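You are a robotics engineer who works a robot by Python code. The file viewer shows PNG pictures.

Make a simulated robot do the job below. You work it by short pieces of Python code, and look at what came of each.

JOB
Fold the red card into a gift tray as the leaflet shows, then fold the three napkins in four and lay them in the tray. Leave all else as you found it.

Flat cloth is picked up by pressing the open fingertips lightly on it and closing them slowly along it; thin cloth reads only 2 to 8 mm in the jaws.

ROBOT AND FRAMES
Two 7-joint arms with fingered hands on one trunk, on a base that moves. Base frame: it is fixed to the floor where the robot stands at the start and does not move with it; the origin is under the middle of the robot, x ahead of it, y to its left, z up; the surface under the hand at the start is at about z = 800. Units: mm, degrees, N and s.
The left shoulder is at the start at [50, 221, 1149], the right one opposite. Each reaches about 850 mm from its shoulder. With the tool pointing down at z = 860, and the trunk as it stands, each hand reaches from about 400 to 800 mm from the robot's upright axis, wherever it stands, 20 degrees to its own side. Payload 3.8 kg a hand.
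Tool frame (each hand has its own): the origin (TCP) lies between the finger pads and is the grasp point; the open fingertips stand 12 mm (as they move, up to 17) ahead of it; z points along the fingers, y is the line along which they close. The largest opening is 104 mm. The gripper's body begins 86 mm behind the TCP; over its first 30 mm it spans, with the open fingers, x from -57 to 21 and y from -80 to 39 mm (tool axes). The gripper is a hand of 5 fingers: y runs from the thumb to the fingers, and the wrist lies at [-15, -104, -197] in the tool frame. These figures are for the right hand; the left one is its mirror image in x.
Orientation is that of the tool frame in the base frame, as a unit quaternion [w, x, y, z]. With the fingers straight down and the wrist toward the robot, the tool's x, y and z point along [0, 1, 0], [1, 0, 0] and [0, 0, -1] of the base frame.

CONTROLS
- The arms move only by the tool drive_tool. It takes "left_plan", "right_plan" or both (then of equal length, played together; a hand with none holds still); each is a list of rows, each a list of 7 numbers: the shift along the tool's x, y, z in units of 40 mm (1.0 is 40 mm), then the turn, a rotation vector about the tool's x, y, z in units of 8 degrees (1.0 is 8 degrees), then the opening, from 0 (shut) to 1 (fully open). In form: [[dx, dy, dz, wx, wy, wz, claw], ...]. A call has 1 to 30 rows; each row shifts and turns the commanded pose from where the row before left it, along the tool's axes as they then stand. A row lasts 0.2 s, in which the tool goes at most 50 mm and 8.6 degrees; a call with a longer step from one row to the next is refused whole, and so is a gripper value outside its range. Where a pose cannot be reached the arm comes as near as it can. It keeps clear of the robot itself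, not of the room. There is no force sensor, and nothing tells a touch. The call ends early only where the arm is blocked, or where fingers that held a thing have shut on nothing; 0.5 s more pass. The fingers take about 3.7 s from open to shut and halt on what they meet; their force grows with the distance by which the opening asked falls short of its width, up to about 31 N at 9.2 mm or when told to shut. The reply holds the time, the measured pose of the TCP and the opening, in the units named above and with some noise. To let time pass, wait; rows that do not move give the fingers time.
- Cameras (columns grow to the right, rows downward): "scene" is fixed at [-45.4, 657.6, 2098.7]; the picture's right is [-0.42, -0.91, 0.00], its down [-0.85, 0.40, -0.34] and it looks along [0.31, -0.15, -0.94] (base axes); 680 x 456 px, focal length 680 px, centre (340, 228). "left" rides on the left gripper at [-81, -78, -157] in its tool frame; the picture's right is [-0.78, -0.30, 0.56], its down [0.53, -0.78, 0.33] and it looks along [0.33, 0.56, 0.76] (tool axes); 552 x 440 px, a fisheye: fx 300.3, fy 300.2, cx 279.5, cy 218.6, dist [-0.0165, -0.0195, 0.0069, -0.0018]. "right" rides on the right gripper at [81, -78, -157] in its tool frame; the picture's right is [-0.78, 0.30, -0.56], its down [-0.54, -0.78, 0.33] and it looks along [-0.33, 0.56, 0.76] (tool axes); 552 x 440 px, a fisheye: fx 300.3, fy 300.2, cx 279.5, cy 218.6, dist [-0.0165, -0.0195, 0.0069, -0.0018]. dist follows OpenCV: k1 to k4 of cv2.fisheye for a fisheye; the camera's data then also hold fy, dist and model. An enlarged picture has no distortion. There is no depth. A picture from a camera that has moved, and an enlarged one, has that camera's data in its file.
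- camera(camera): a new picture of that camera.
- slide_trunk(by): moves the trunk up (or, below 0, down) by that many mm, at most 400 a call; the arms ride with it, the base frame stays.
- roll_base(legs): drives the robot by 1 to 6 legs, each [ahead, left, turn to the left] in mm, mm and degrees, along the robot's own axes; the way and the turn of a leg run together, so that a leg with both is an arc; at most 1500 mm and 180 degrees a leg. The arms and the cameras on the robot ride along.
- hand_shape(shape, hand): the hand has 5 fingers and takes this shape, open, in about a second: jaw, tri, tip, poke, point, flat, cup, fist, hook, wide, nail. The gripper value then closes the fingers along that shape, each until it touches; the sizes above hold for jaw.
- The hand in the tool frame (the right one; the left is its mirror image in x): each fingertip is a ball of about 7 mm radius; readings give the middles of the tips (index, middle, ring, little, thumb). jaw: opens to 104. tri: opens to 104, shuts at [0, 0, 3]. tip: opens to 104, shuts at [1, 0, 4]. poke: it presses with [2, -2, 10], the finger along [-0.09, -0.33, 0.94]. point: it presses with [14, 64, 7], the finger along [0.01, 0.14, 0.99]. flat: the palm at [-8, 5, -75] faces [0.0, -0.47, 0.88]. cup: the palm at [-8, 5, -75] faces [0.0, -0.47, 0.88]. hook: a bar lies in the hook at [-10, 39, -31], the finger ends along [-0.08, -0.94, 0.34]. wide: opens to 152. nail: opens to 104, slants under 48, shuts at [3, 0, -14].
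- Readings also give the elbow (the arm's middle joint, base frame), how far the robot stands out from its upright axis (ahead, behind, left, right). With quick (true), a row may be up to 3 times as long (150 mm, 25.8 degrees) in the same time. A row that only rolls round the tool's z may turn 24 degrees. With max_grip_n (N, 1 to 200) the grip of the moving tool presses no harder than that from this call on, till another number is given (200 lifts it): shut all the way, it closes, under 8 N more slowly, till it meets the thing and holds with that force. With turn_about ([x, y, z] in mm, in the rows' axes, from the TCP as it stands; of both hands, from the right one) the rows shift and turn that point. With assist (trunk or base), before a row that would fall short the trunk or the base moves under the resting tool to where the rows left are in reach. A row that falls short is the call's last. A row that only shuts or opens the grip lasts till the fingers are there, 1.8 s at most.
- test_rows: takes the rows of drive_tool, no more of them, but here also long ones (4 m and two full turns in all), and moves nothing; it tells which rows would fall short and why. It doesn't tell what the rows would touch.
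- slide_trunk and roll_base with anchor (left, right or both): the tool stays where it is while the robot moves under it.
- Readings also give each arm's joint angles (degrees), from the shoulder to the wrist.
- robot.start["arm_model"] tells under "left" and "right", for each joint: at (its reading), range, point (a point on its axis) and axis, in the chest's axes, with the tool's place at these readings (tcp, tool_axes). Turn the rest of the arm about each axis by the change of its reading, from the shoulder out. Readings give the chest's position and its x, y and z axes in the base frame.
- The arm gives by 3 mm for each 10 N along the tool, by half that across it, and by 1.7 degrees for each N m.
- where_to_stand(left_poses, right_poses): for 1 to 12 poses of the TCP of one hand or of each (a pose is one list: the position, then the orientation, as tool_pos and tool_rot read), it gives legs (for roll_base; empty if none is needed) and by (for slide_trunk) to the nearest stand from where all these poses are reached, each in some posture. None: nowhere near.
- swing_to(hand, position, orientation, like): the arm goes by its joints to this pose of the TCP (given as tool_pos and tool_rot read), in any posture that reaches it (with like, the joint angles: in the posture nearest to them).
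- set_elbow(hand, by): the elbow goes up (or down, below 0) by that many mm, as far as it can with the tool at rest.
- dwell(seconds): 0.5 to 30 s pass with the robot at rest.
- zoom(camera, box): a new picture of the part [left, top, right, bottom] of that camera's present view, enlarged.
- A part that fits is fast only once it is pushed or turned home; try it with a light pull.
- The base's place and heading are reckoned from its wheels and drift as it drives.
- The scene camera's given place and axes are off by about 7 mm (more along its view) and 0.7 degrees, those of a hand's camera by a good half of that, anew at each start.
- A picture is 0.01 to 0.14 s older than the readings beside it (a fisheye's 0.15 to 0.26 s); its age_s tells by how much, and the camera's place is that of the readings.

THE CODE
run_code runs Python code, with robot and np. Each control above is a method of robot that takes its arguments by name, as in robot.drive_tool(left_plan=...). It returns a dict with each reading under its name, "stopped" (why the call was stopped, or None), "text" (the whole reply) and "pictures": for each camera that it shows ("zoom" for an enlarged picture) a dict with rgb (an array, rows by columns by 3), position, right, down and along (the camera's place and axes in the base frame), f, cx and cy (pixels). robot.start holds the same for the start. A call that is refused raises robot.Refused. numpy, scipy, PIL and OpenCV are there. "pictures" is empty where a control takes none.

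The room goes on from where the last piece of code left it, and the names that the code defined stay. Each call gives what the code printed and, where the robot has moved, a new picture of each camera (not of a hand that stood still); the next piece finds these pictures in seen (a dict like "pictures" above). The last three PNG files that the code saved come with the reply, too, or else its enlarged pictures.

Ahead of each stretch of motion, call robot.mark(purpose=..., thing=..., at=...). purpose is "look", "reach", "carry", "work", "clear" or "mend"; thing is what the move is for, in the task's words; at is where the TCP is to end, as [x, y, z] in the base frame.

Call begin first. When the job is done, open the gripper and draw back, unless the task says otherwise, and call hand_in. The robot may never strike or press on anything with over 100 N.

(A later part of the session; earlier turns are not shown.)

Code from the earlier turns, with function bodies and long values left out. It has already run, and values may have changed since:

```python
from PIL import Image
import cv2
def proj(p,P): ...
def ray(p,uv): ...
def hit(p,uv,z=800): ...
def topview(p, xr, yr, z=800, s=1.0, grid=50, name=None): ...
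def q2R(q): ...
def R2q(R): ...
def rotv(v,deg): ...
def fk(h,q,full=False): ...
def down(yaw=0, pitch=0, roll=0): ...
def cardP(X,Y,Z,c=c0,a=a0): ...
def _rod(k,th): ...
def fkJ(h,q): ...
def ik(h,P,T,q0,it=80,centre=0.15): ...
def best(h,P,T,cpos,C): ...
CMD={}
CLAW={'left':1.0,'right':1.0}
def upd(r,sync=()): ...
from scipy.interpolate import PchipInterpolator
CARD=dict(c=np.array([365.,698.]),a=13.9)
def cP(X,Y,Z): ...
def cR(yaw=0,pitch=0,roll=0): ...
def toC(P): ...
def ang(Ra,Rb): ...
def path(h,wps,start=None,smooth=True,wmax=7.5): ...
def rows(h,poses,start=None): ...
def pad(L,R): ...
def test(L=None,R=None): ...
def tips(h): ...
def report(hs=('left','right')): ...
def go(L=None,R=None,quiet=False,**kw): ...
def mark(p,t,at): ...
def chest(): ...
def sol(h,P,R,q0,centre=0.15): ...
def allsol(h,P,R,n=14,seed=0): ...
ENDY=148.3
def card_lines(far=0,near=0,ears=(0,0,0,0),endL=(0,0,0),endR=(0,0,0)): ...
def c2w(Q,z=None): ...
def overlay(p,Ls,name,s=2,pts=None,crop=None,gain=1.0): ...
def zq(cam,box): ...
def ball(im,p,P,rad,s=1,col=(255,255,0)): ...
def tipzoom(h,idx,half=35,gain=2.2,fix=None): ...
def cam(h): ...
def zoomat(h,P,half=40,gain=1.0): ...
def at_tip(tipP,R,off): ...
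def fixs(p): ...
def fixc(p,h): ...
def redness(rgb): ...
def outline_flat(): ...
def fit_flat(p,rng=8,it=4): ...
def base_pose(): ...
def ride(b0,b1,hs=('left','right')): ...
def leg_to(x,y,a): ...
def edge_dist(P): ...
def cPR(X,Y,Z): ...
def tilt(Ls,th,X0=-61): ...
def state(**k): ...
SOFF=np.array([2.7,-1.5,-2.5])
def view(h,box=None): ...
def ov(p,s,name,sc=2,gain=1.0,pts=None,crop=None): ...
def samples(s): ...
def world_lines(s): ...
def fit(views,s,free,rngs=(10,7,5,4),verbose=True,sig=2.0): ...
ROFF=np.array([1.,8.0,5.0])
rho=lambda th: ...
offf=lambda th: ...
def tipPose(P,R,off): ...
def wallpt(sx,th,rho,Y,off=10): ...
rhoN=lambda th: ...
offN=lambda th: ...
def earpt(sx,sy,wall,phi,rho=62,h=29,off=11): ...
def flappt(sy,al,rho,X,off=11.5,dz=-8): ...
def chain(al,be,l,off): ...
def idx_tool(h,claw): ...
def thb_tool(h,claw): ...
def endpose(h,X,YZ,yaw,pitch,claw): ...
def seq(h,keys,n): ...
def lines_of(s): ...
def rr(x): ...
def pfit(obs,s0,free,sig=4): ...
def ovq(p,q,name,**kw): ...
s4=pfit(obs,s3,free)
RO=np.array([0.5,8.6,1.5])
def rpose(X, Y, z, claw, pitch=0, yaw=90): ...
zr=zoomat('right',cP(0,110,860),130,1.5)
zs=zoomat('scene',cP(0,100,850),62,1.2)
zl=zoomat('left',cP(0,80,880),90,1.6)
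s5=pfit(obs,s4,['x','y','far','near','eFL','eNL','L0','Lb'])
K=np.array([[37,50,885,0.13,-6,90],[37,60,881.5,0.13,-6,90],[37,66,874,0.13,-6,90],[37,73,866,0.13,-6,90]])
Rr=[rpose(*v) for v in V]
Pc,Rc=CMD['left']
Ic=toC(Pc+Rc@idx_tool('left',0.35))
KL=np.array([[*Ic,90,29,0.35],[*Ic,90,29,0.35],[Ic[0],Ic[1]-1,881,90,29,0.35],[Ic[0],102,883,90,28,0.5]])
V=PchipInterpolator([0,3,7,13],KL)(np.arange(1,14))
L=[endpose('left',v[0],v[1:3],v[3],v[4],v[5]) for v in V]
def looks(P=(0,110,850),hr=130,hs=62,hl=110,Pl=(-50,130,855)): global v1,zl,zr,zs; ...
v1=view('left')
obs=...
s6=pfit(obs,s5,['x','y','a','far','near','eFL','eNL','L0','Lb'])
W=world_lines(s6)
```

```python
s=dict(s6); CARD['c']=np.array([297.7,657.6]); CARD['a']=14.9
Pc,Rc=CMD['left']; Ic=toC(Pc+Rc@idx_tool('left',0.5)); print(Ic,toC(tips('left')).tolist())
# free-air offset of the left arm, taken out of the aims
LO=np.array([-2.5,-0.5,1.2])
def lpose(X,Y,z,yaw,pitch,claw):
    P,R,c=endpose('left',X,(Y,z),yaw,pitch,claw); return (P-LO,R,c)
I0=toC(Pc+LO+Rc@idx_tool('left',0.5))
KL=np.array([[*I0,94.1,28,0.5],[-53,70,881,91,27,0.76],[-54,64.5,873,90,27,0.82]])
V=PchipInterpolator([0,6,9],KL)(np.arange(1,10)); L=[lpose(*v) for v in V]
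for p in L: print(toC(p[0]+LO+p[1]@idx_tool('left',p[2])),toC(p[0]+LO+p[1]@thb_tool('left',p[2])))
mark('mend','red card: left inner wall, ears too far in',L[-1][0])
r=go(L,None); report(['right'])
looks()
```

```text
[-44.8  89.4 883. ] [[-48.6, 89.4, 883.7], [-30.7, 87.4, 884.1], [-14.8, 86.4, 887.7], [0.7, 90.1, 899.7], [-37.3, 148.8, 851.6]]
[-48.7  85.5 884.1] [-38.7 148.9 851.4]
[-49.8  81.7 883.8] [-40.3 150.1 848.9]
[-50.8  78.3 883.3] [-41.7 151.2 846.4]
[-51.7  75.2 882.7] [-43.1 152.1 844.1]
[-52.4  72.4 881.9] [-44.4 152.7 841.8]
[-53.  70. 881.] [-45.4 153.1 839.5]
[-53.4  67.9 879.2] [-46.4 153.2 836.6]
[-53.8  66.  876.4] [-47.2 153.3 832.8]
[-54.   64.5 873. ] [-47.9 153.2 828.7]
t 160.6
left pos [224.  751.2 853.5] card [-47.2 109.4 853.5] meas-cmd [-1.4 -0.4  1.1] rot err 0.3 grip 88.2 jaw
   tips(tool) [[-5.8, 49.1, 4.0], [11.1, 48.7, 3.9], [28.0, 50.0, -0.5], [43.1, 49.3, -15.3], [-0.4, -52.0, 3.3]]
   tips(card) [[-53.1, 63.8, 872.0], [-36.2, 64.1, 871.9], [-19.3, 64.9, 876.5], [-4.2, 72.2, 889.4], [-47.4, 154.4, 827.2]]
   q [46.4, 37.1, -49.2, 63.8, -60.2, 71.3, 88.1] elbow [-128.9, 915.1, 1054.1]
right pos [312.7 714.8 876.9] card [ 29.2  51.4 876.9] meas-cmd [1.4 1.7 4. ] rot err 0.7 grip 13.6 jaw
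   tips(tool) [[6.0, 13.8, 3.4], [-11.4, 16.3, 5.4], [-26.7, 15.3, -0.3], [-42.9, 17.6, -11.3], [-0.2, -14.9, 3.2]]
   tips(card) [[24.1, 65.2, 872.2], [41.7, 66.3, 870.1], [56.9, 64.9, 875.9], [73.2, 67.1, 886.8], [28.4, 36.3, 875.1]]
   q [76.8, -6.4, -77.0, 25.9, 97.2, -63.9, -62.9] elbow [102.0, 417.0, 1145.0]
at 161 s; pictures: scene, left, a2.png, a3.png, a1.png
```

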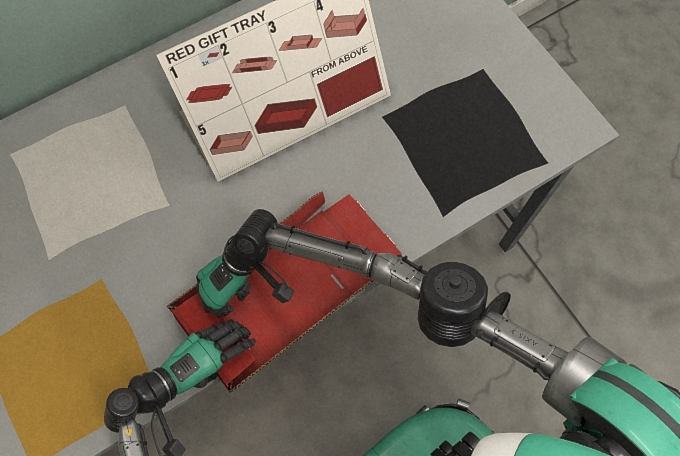

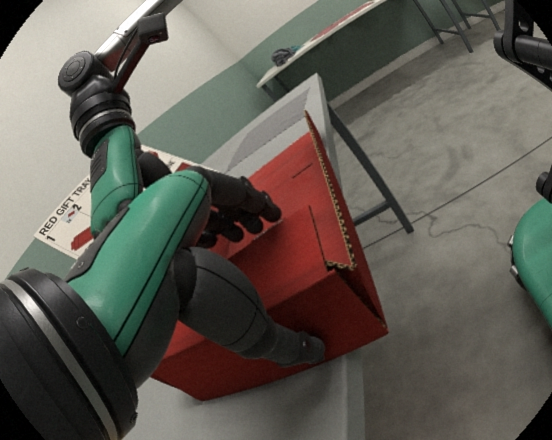

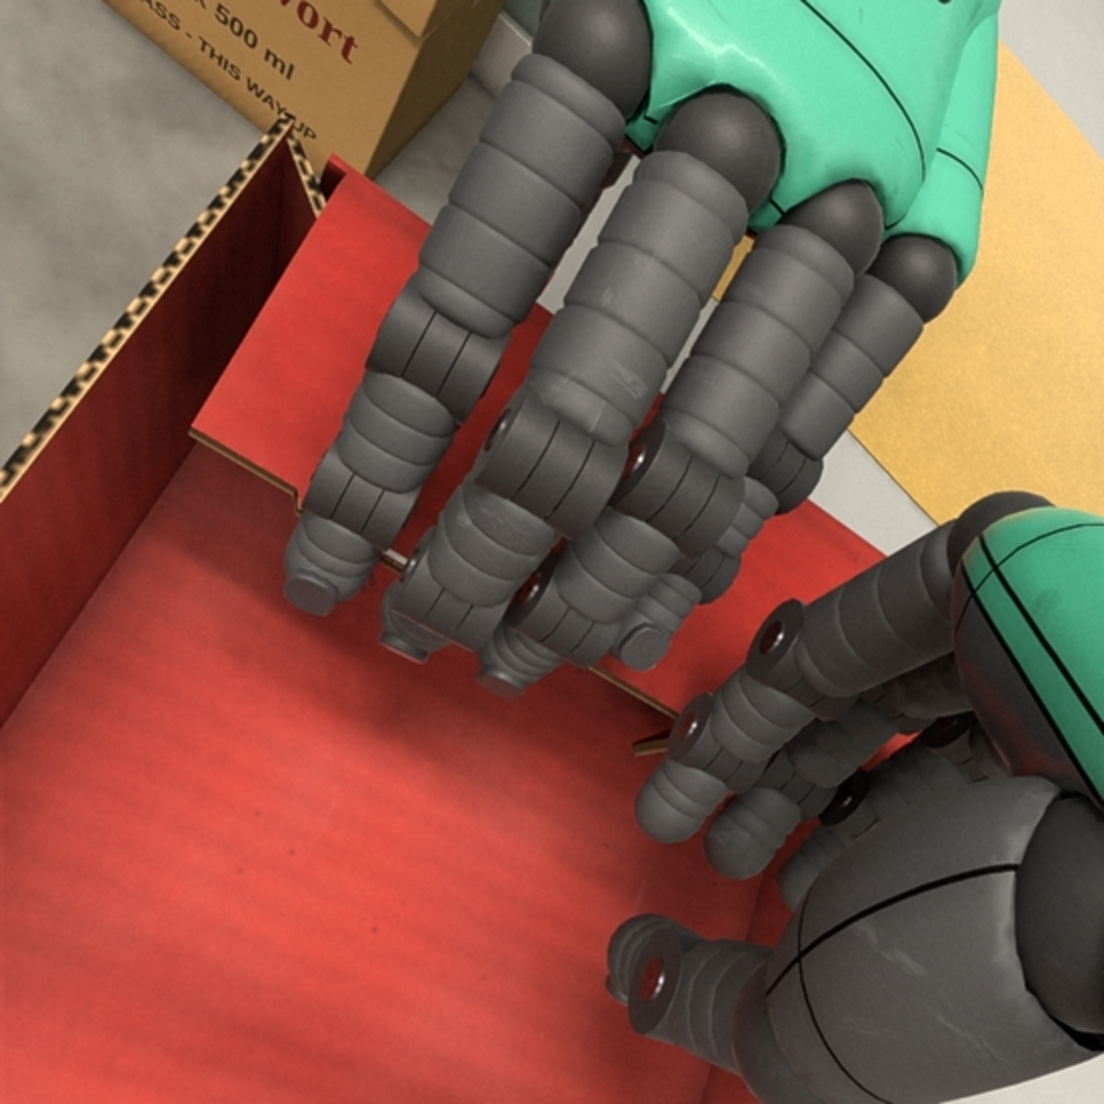

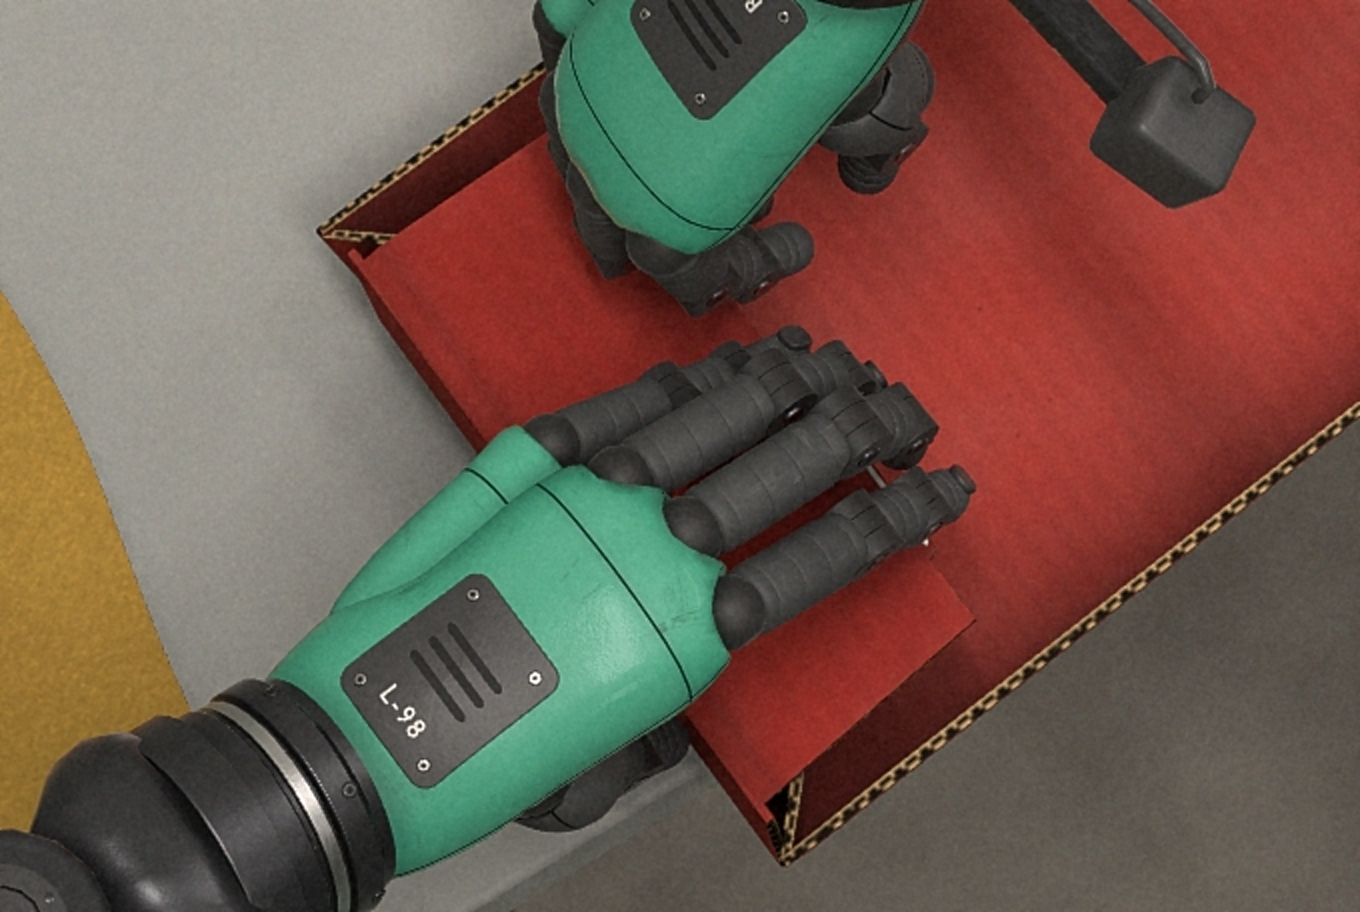

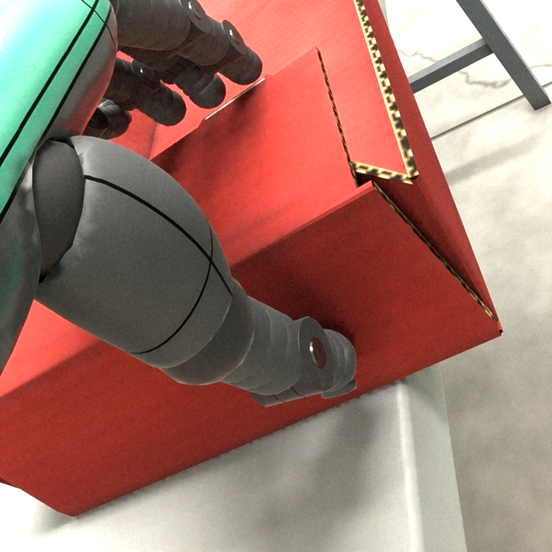

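```python
Pc,Rc=CMD['right']; m0=toC(Pc+Rc@np.array([-11,0.13*52+7,4.])-RO); print(m0)
K=np.array([[*m0,0.13,-6,85.9],[30,36,866,0.3,-4,87],[5,12,838,0.65,-1,89],[-8,8,815,0.85,0,90],[-8,8,804.5,0.85,0,90]])
V=PchipInterpolator([0,4,10,14,17],K)(np.arange(1,18)); Rr=[rpose(*v) for v in V]
mark('mend','red card: hold its floor down',Rr[-1][0])
r=go(None,Rr); report(['left'])
KL=np.array([[-54,64.5,873,90,27,0.82],[-54,76,882,90,31,0.78],[-54,90,890,90,35,0.73]])
V=PchipInterpolator([0,4,8],KL)(np.arange(1,9)); L=[lpose(*v) for v in V]
for p in L[::2]+L[-1:]: print(toC(p[0]+LO+p[1]@idx_tool('left',p[2])),toC(p[0]+LO+p[1]@thb_tool('left',p[2])))
mark('mend','red card: left end flap, eased outward to free the ears',L[-1][0])
r=go(L,None)
looks()
```

```text
[ 36.7  54.4 866. ]
t 164.5
right pos [291.6 620.6 816.7] card [-15.4 -34.2 816.7] meas-cmd [0.7 1.  6.7] rot err 1.2 grip 87.8 jaw
   tips(tool) [[6.1, 50.9, 3.7], [-10.4, 50.0, 2.9], [-28.3, 52.6, 0.6], [-43.2, 52.5, -16.0], [0.2, -52.8, 3.2]]
   tips(card) [[-21.6, 16.8, 813.9], [-5.1, 15.9, 814.8], [12.7, 18.5, 817.3], [27.5, 18.1, 834.1], [-15.4, -86.9, 812.5]]
   q [65.2, 18.6, -76.1, 55.8, 100.6, -58.6, -67.7] elbow [113.1, 289.2, 1091.0]
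left pos [223.8 750.9 853.4] card [-47.4 109.2 853.4] meas-cmd [-1.6 -0.7  1. ] rot err 0.2 grip 82.6 jaw
   tips(tool) [[-5.8, 49.1, 4.0], [11.1, 48.7, 3.9], [28.0, 50.0, -0.5], [43.1, 49.3, -15.3], [-0.3, -51.3, 2.0]]
   tips(card) [[-53.4, 63.6, 872.0], [-36.5, 63.9, 871.9], [-19.6, 64.7, 876.5], [-4.5, 72.0, 889.4], [-47.6, 154.0, 828.5]]
   q [46.3, 37.1, -49.2, 63.8, -60.1, 71.4, 88.1] elbow [-129.1, 914.1, 1054.0]
[-54.   67.1 875.3] [-47.9 154.3 829.9]
[-54.   72.9 879.8] [-47.9 156.6 832.5]
[-54.   79.2 884.1] [-47.9 159.2 835. ]
[-54.   86.3 888.1] [-47.9 162.3 837.7]
[-54.  90. 890.] [-47.9 164.  839.1]
t 166.7
left pos [219.4 768.6 866.6] card [-47.1 127.4 866.6] meas-cmd [-1.3 -0.9  0.6] rot err 0.3 grip 75.9 jaw
   tips(tool) [[-6.2, 42.9, 3.8], [11.4, 44.6, 4.3], [27.3, 41.0, 0.1], [43.2, 45.5, -12.7], [-0.6, -45.4, 3.2]]
   tips(card) [[-53.2, 90.0, 887.9], [-35.6, 88.3, 888.5], [-19.8, 93.7, 889.9], [-3.9, 97.4, 903.0], [-47.8, 162.9, 838.1]]
   q [44.9, 36.9, -45.0, 58.4, -53.3, 77.0, 82.2] elbow [-132.0, 914.0, 1050.2]
at 167 s; pictures: scene, right, left, a2.png, a3.png, a1.png
```

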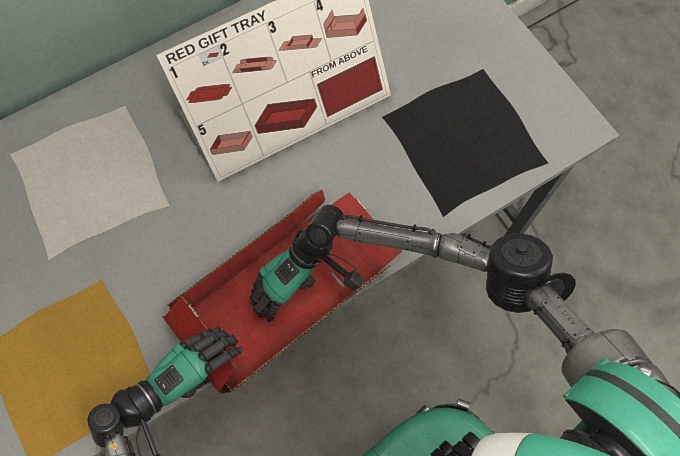

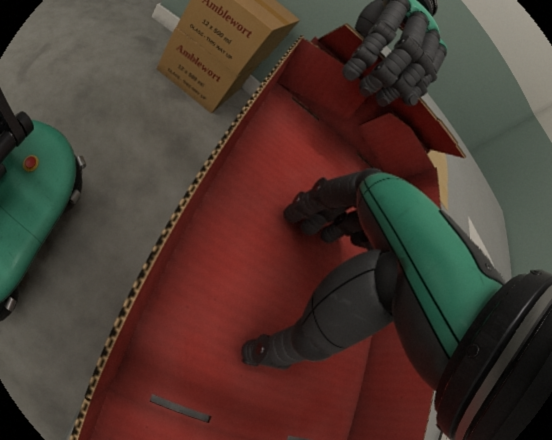

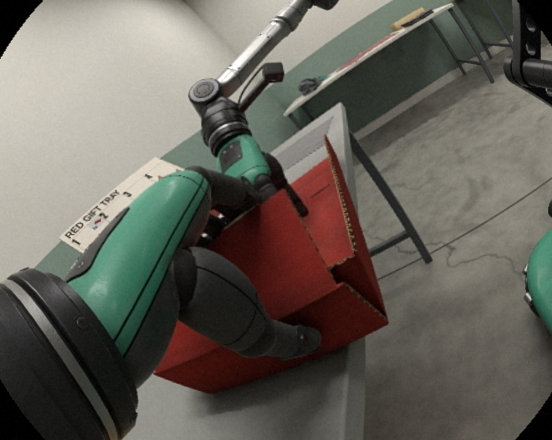

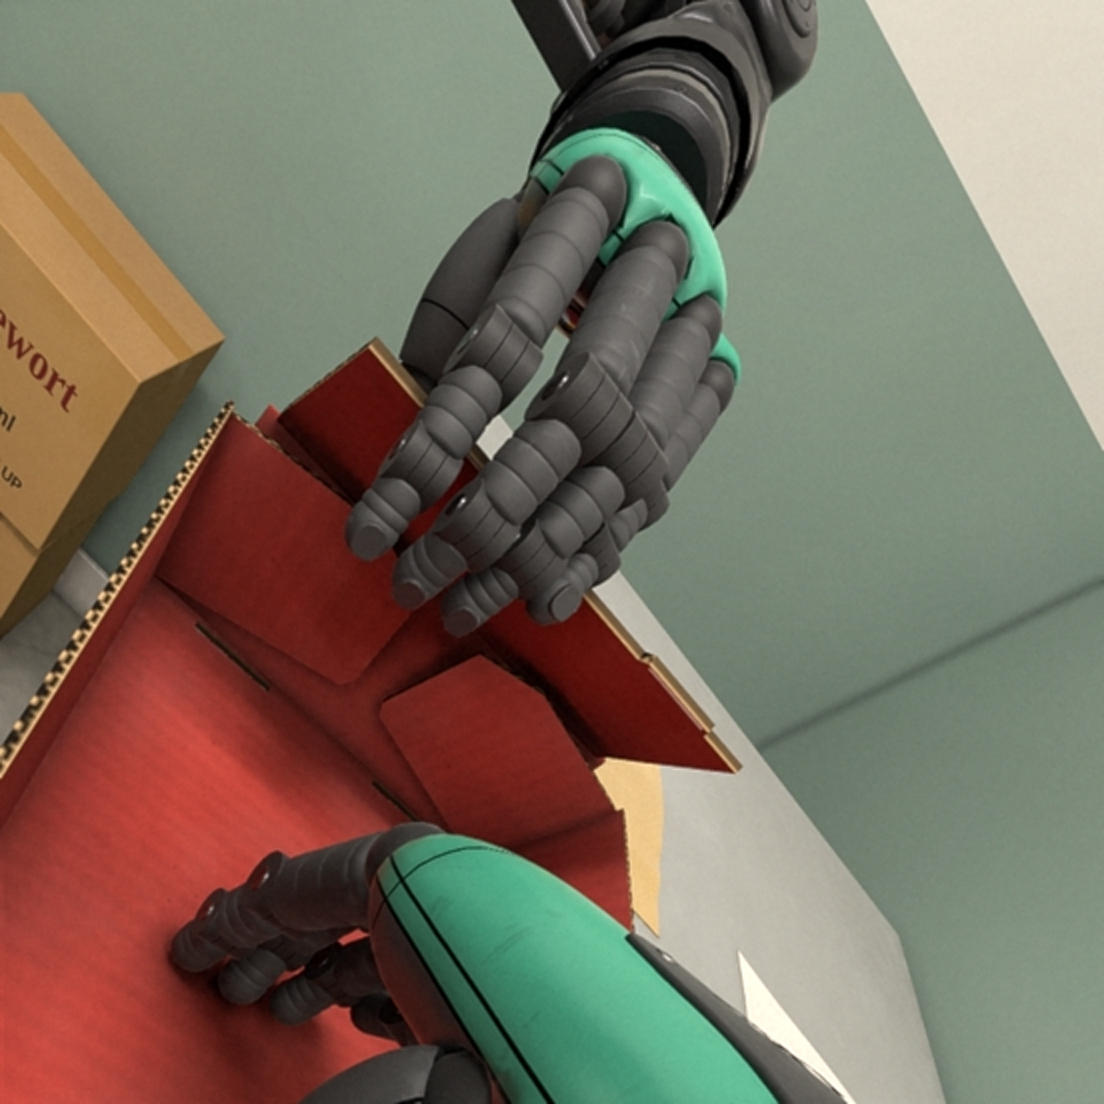

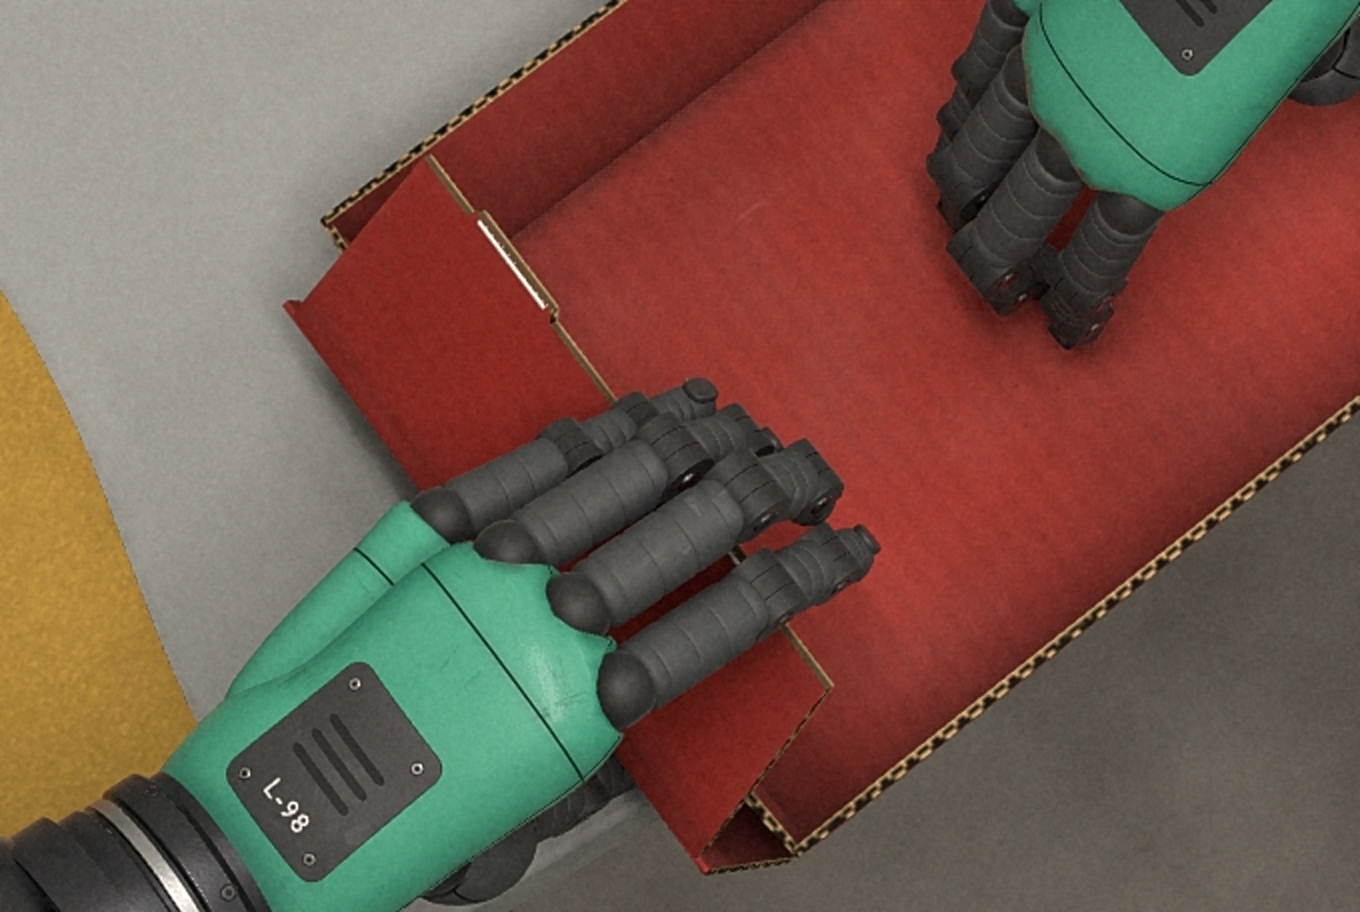

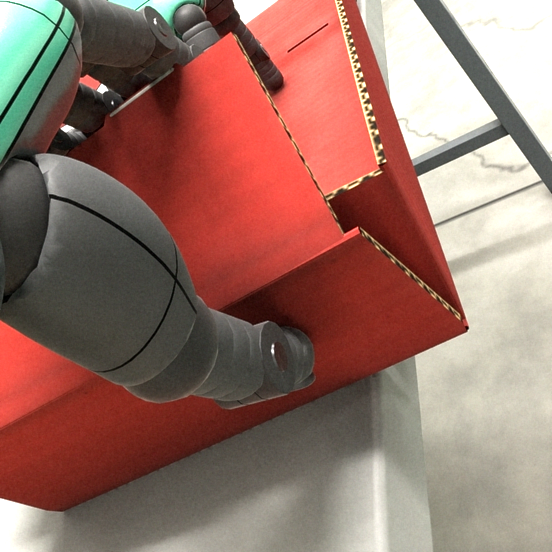

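```python
v1=view('left')
obs=[(zr,(8,1),(231,405),2),(zr,(11,2),(272,407),2),(zr,(12,10),(376,341),2),(zr,(12,1),(738,770),2),(zr,(5,1),(624,812),2),(zr,(9,3),(352,682),2),(zr,(6,2),(484,656),2),(zr,(6,3),(384,702),2),
 (zs,(5,1),(324,221),2),(zs,(11,1),(287,303),2),(zs,(12,1),(429,156),2),(zs,(12,10),(831,686),2),(zs,(11,2),(706,872),2),(zs,(8,1),(795,852),2),
 (zl,(12,10),(235,35),1),(zl,(8,1),(384,166),1),(zl,(11,2),(359,229),1),(zl,(11,3),(467,325),1),(zl,(11,0),(62,511),1)]
q=dict(s6); q.update(L0=75,Lb=60,eFL=90,eNL=90)
s7=pfit(obs,q,['x','y','a','far','near','eFL','eNL','L0','Lb','dz'])
W=world_lines(s7)
for k in (6,9,11,12): print(toC(W[k]).tolist())
ovq(zl,s7,'a1.png',pts=tips('left')); ovq(zr,s7,'a2.png',pts=tips('left'))
```

```text
{'x': 303.8, 'y': 653.5, 'a': 15.5, 'far': 78.1, 'near': 81.0, 'eFL': 83.4, 'eNL': 85.0, 'L0': 75.2, 'Lb': 66.2, 'dz': 0.3} [-2.5  1.8  0.9 -0.3  1.3  0.3]
[[0.7, -0.5], [1.1, -1.3], [0.6, 0.5], [0.1, 0.4], [-0.7, 1.7], [-4.0, -0.1], [-0.6, -0.5], [-0.1, 0.4], [-0.5, -1.0], [0.5, 0.0], [-0.4, 0.9], [-0.5, 0.7], [0.4, -1.1], [0.6, 0.2], [0.7, 0.8], [0.6, 0.0], [-0.2, -0.9], [0.1, -0.1], [-1.3, 0.1]]
[[106.3, 141.5, 859.1], [47.9, 147.7, 866.3], [21.1, 150.3, 860.0], [13.1, 150.2, 822.0], [16.3, 149.8, 818.1], [94.2, 141.4, 801.6]]
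[[-96.5, 139.5, 859.6], [-37.7, 145.2, 863.9], [-11.3, 147.6, 856.2], [-5.2, 147.7, 817.9], [-8.6, 147.3, 814.1], [-87.3, 139.6, 801.6]]
[[92.9, 143.7, 800.3], [92.7, 160.2, 862.7], [-86.3, 158.4, 862.7], [-86.1, 141.9, 800.3]]
[[89.2, 158.3, 868.4], [86.5, 111.1, 906.0], [66.7, 110.9, 906.0], [65.7, 108.6, 907.9], [34.7, 108.3, 907.9], [33.7, 110.6, 906.0], [-26.3, 110.0, 906.0], [-27.3, 107.7, 907.9], [-58.3, 107.4, 907.9], [-59.3, 109.7, 906.0], [-79.1, 109.5, 906.0], [-82.8, 156.6, 868.4], [89.2, 158.3, 868.4]]
at 167 s; pictures: a1.png, a2.png
```

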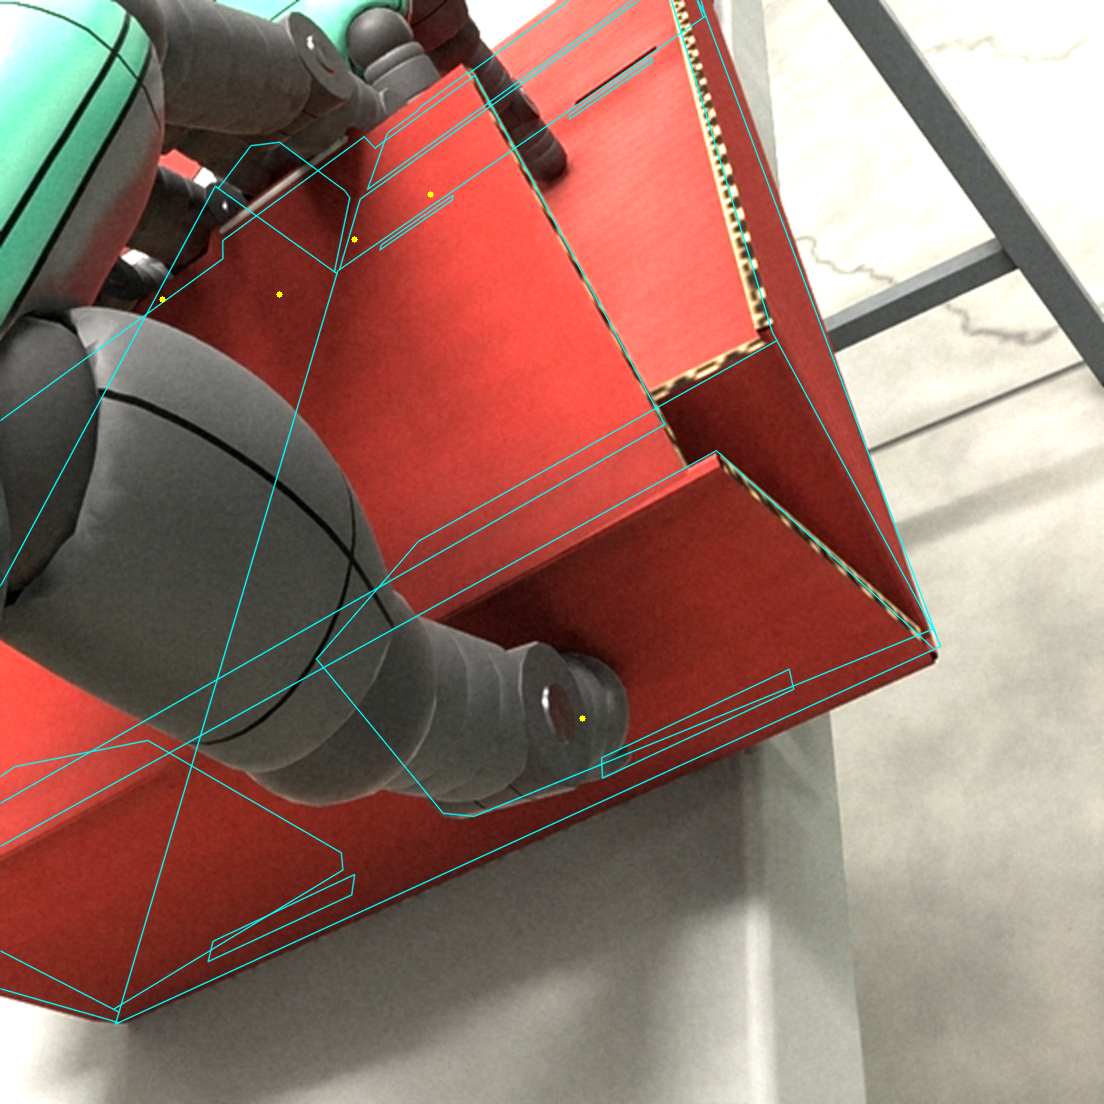

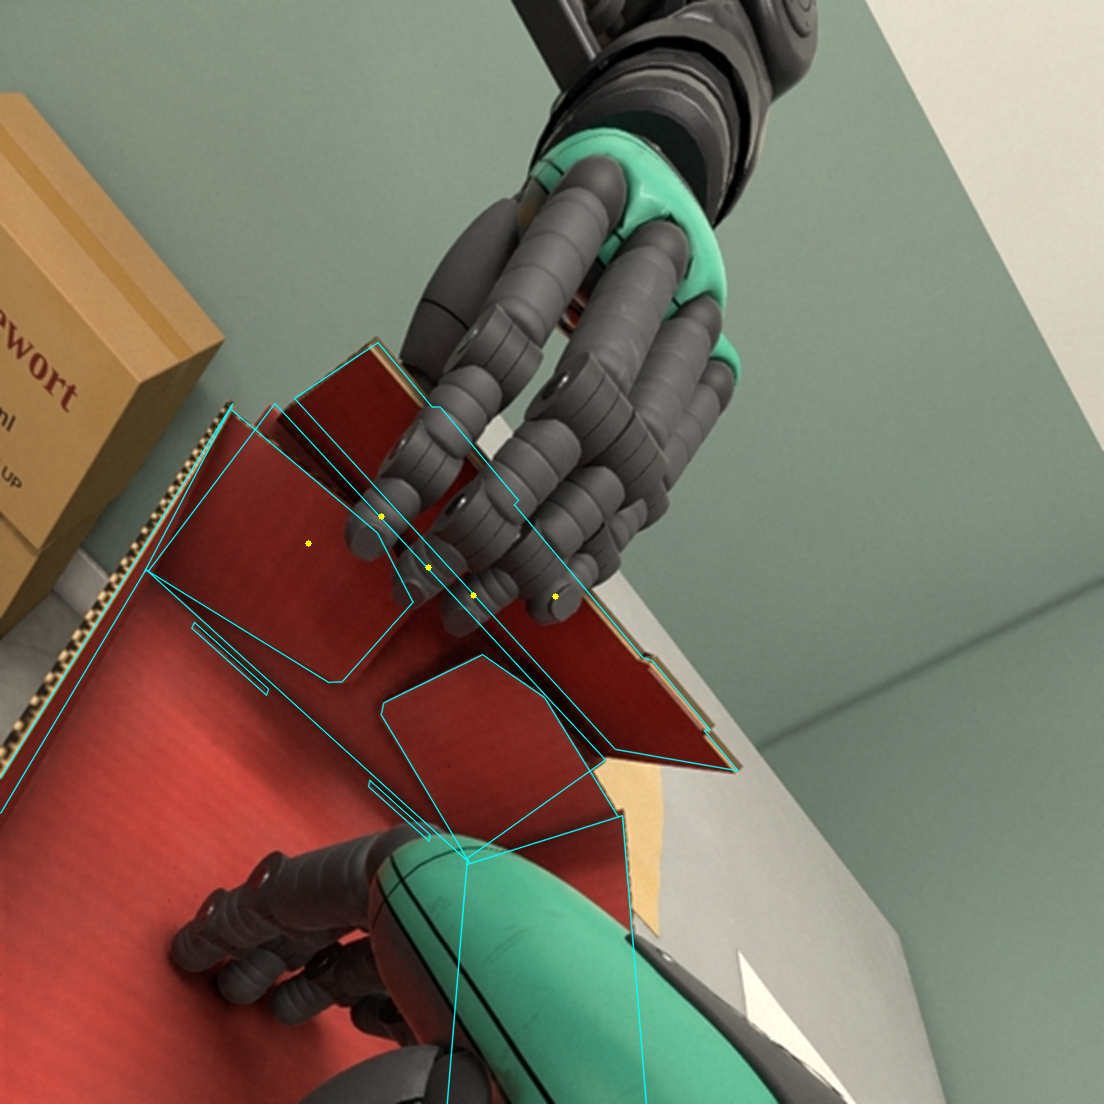

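```python
s=dict(s7); CARD['c']=np.array([303.8,653.5]); CARD['a']=15.5; ZF=801.8; LO=np.array([-1.5,-0.6,0.9])
Pc,Rc=CMD['left']; I0=toC(Pc+LO+Rc@idx_tool('left',0.73)); print(I0)
def kend(X,al,be,l,off,pitch,gap=0.):
    "key with the index on the inner wall and the thumb on the outer wall"
    b=chain(al,be,l,off); p=np.radians(pitch); a=np.radians(al); n=np.array([np.sin(a),-np.cos(a)]); d=np.array([np.cos(p),-np.sin(p)])
    D=((np.array([ENDY,ZF-1.5])-b)@n+8.5+gap)/(d@n)
    return [X,b[0],b[1],90,pitch,float(np.clip((D-13.9)/104,0,1))]
X=I0[0]
KL=np.array([[*I0,90.6,35,0.73],[X,98,902,90,37,0.72],[X,105,914,90,39,0.68],[X+2,116,918.5,90,41,0.6],
   kend(X+4,75,66,56,8.5,41),kend(X+4,75,82,56,7,35),kend(X+4,75,98,56,6,28),kend(X+4,76,114,56,5,18)])
print(np.round(KL,2))
V=PchipInterpolator([0,2,4,6,8,11,14,18],KL)(np.arange(1,19)); L=[lpose(*v) for v in V]
for p in L[1::2]: print(toC(p[0]+LO+p[1]@idx_tool('left',p[2])),toC(p[0]+LO+p[1]@thb_tool('left',p[2])),round(p[2],2))
test(L,None)
```

```text
[-56.9  95.8 889.7]
[[-5.6900e+01  9.5800e+01  8.8970e+02  9.0600e+01  3.5000e+01  7.3000e-01]
 [-5.6900e+01  9.8000e+01  9.0200e+02  9.0000e+01  3.7000e+01  7.2000e-01]
 [-5.6900e+01  1.0500e+02  9.1400e+02  9.0000e+01  3.9000e+01  6.8000e-01]
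 [-5.4900e+01  1.1600e+02  9.1850e+02  9.0000e+01  4.1000e+01  6.0000e-01]
 [-5.2900e+01  1.2481e+02  9.1063e+02  9.0000e+01  4.1000e+01  5.1000e-01]
 [-5.2900e+01  1.1333e+02  8.9677e+02  9.0000e+01  3.5000e+01  5.5000e-01]
 [-5.2900e+01  1.0651e+02  8.8077e+02  9.0000e+01  2.8000e+01  5.5000e-01]
 [-5.2900e+01  1.0345e+02  8.6284e+02  9.0000e+01  1.8000e+01  5.1000e-01]]
[-56.9  98.  902. ] [-50.8 169.4 849.2] 0.72
[-56.9 105.  914. ] [-50.8 171.3 861.4] 0.68
[-54.9 116.  918.5] [-48.8 174.1 869. ] 0.6
[-52.9 124.8 910.6] [-46.8 175.5 867.6] 0.51
[-52.9 117.6 901.6] [-46.8 173.8 859.5] 0.54
[-52.9 110.6 891.5] [-46.8 171.2 853.5] 0.55
[-52.9 106.5 880.8] [-46.8 170.  847.9] 0.55
[-52.9 104.4 871.4] [-46.8 169.3 844.5] 0.54
[-52.9 103.5 862.8] [-46.8 167.7 842.8] 0.51
test 18 rows: every row is in reach
left fingertips at the last pose, as now bent (base frame): [[227.0, 729.0, 866.0], [244.0, 732.0, 866.0], [259.0, 741.0, 869.0], [274.0, 745.0, 883.0], [210.0, 813.0, 839.0]]
at 167 s; pictures: scene
```

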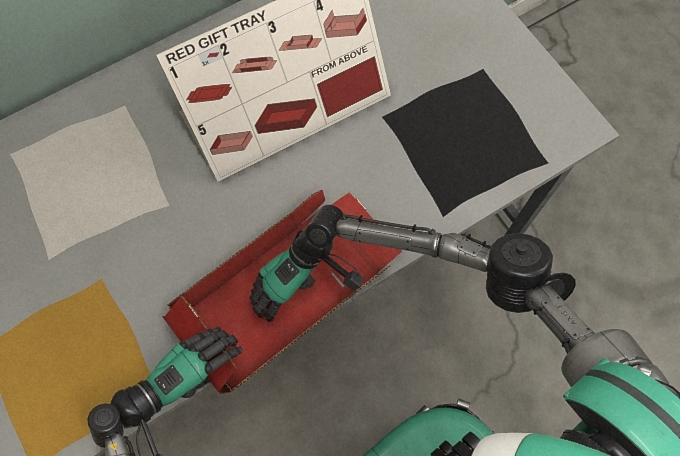

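```python
KL[:,0]=[X,X+2,X+9,X+20,X+25,X+25,X+25,X+25]
V=PchipInterpolator([0,2,4,6,8,11,14,18],KL)(np.arange(1,19)); L=[lpose(*v) for v in V]
mark('work','red card: left inner wall over the ears',L[-1][0])
r=go(L,None); report(['right'])
looks()
```

```text
t 170.8
left pos [242.3 778.6 858.6] card [-25.8 137.  858.6] meas-cmd [-1.6  0.6  3.8] rot err 0.8 grip 44.4 jaw
   tips(tool) [[-5.9, 26.7, 4.0], [11.0, 27.6, 3.6], [26.9, 24.4, -0.2], [42.7, 31.7, -12.4], [-0.5, -34.0, 2.1]]
   tips(card) [[-31.7, 110.3, 862.9], [-14.9, 109.6, 863.7], [1.0, 113.8, 866.6], [16.6, 110.6, 880.6], [-26.2, 168.7, 846.2]]
   q [53.3, 37.0, -53.9, 61.1, -66.3, 71.4, 92.7] elbow [-110.0, 917.9, 1073.8]
right pos [291.  621.7 817.2] card [-20.8 -27.2 817.2] meas-cmd [0.1 2.1 7.2] rot err 0.7 grip 85.8 jaw
   tips(tool) [[6.0, 50.3, 4.1], [-10.1, 47.8, 3.3], [-28.3, 52.6, 0.6], [-43.2, 52.5, -16.0], [-1.7, -49.2, 4.2]]
   tips(card) [[-26.4, 23.2, 813.5], [-10.3, 20.5, 814.4], [7.9, 25.2, 817.3], [22.6, 24.8, 834.0], [-19.5, -76.4, 812.6]]
   q [65.5, 18.4, -76.4, 55.7, 100.2, -58.7, -67.1] elbow [114.2, 290.1, 1092.1]
at 171 s; pictures: scene, left, a2.png, a3.png, a1.png
```

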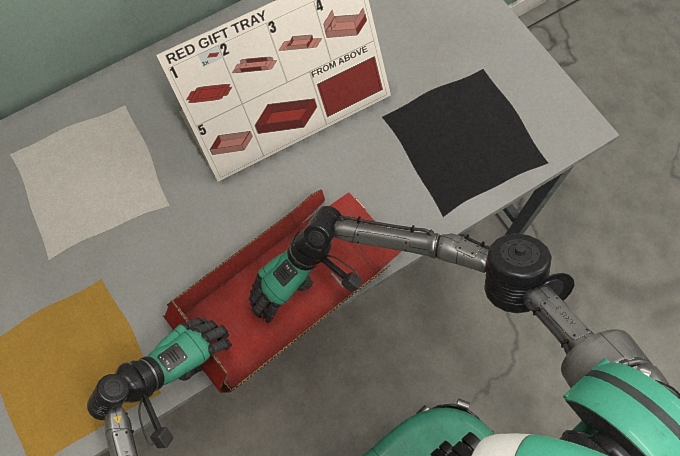

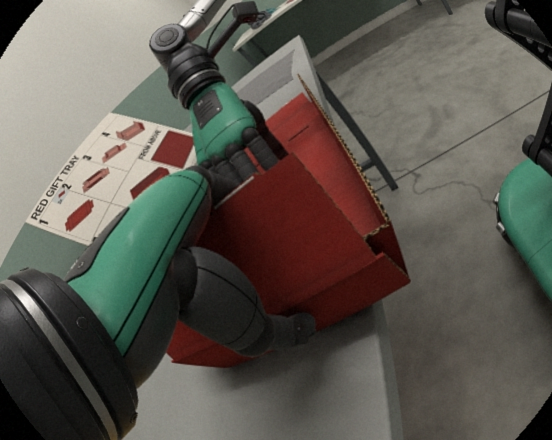

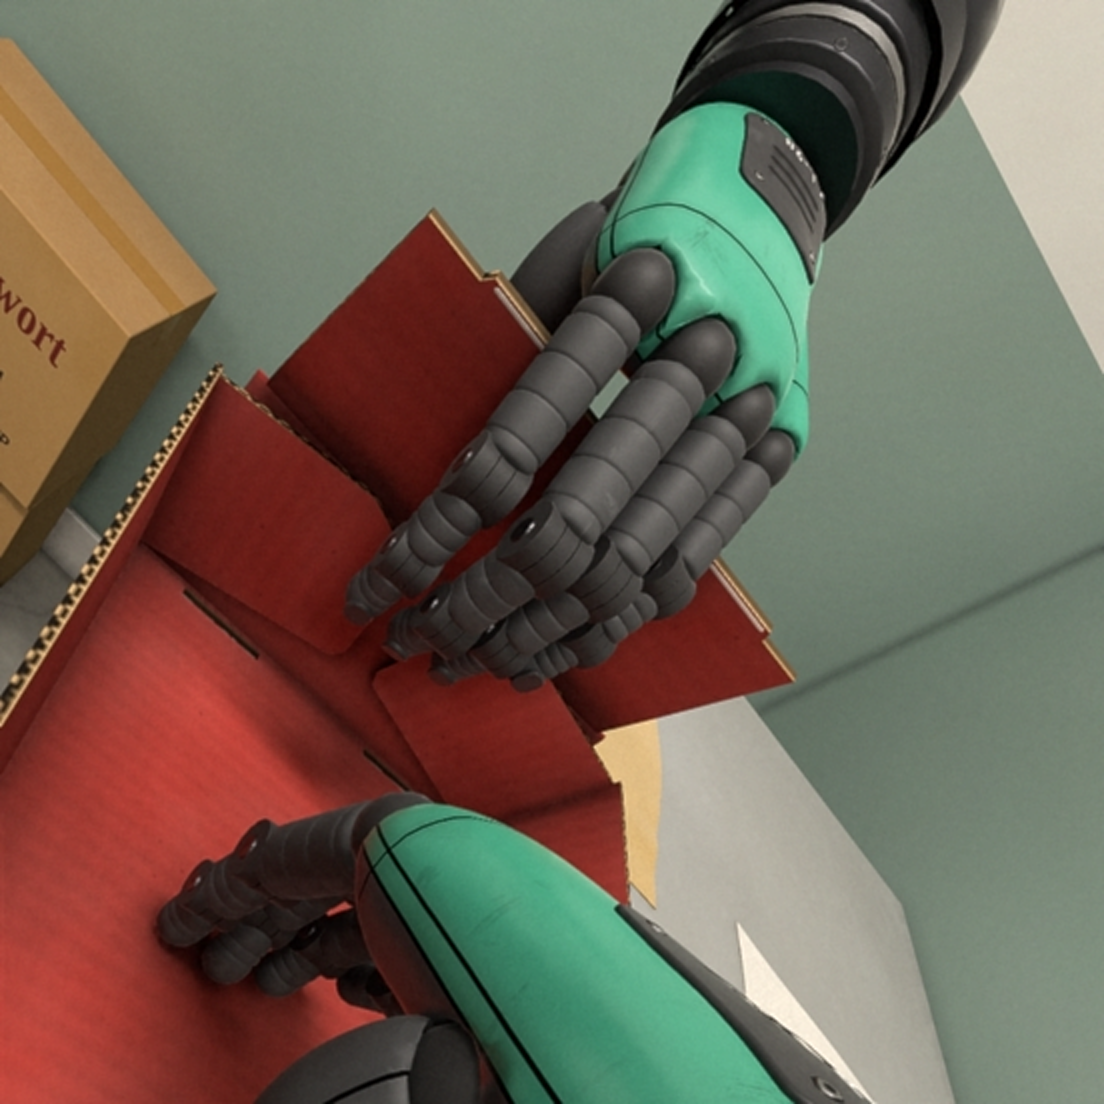

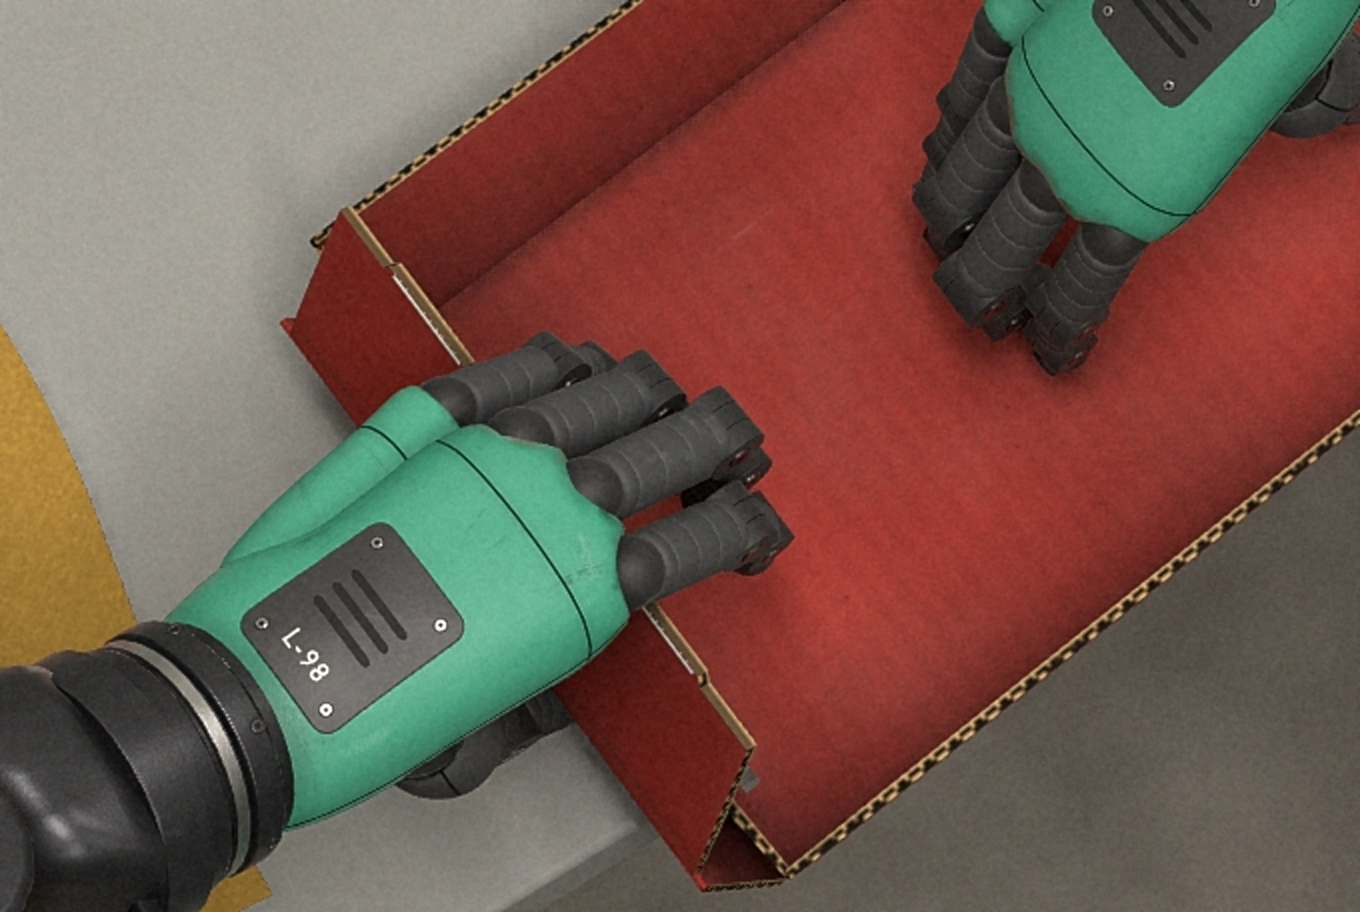

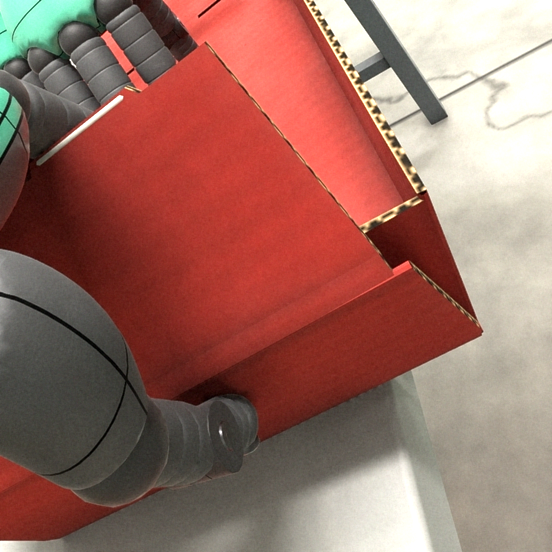

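```python
Pc,Rc=CMD['left']; I0=toC(Pc+LO+Rc@idx_tool('left',CLAW['left'])); print(I0)
KL=np.array([[*I0,90,18,CLAW['left']],[-32,112,900,90,26,0.6],[-32,135,942,90,34,0.62],[-32,200,942,88,42,0.62]])
V=PchipInterpolator([0,3,6,10],KL)(np.arange(1,11)); L=[lpose(*v) for v in V]
for p in L[1::2]: print(toC(p[0]+LO+p[1]@idx_tool('left',p[2])),toC(p[0]+LO+p[1]@thb_tool('left',p[2])),round(p[2],2))
rt=test(L+[lpose(-32,205,915,88,42,0.62)],None)
```

```text
[-31.9 103.5 862.8]
[-32.  108.  887.1] [-25.9 176.7 858.4] 0.58
[-32.  117.5 916.7] [-25.9 185.7 880.2] 0.61
[-32. 135. 942.] [-25.9 200.4 898.8] 0.62
[-32. 162. 942.] [-26.6 224.1 894. ] 0.62
[-32. 200. 942.] [-28.  259.  890.1] 0.62
test 11 rows: every row is in reach
left fingertips at the last pose, as now bent (base frame): [[215.0, 849.0, 908.0], [231.0, 854.0, 908.0], [245.0, 865.0, 908.0], [259.0, 872.0, 922.0], [206.0, 897.0, 866.0]]
at 171 s; pictures: scene
```

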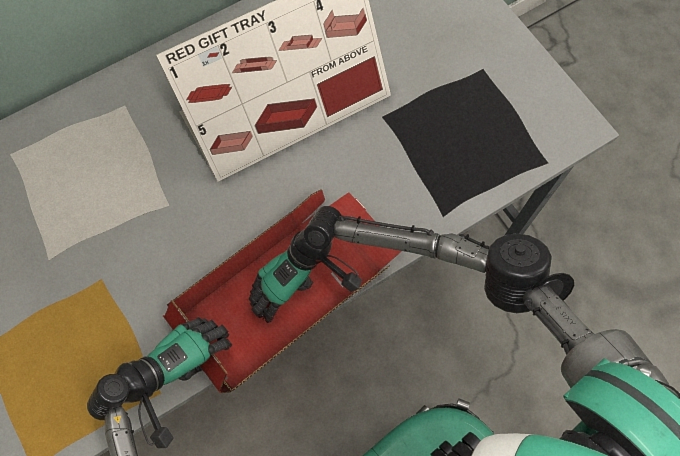

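```python
mark('mend','red card: get behind the left inner wall again',L[-1][0])
r=go(L,None)
looks(P=(0,150,860),Pl=(-40,170,865))
```

```text
t 173.8
left pos [215.7 868.4 918.9] card [-27.5 230.6 918.9] meas-cmd [-1.6 -1.   1.2] rot err 0.2 grip 63.7 jaw
   tips(tool) [[-6.0, 38.2, 4.1], [10.5, 38.9, 3.6], [28.2, 39.4, 1.5], [42.7, 41.6, -11.9], [0.5, -40.0, 3.0]]
   tips(card) [[-32.4, 199.3, 941.3], [-15.9, 199.6, 942.2], [1.8, 201.3, 944.1], [16.0, 209.1, 955.6], [-27.9, 258.4, 890.0]]
   q [53.1, 38.2, -41.8, 39.5, -46.7, 93.2, 77.0] elbow [-113.9, 925.0, 1081.0]
at 174 s; pictures: scene, left, a2.png, a3.png, a1.png
```

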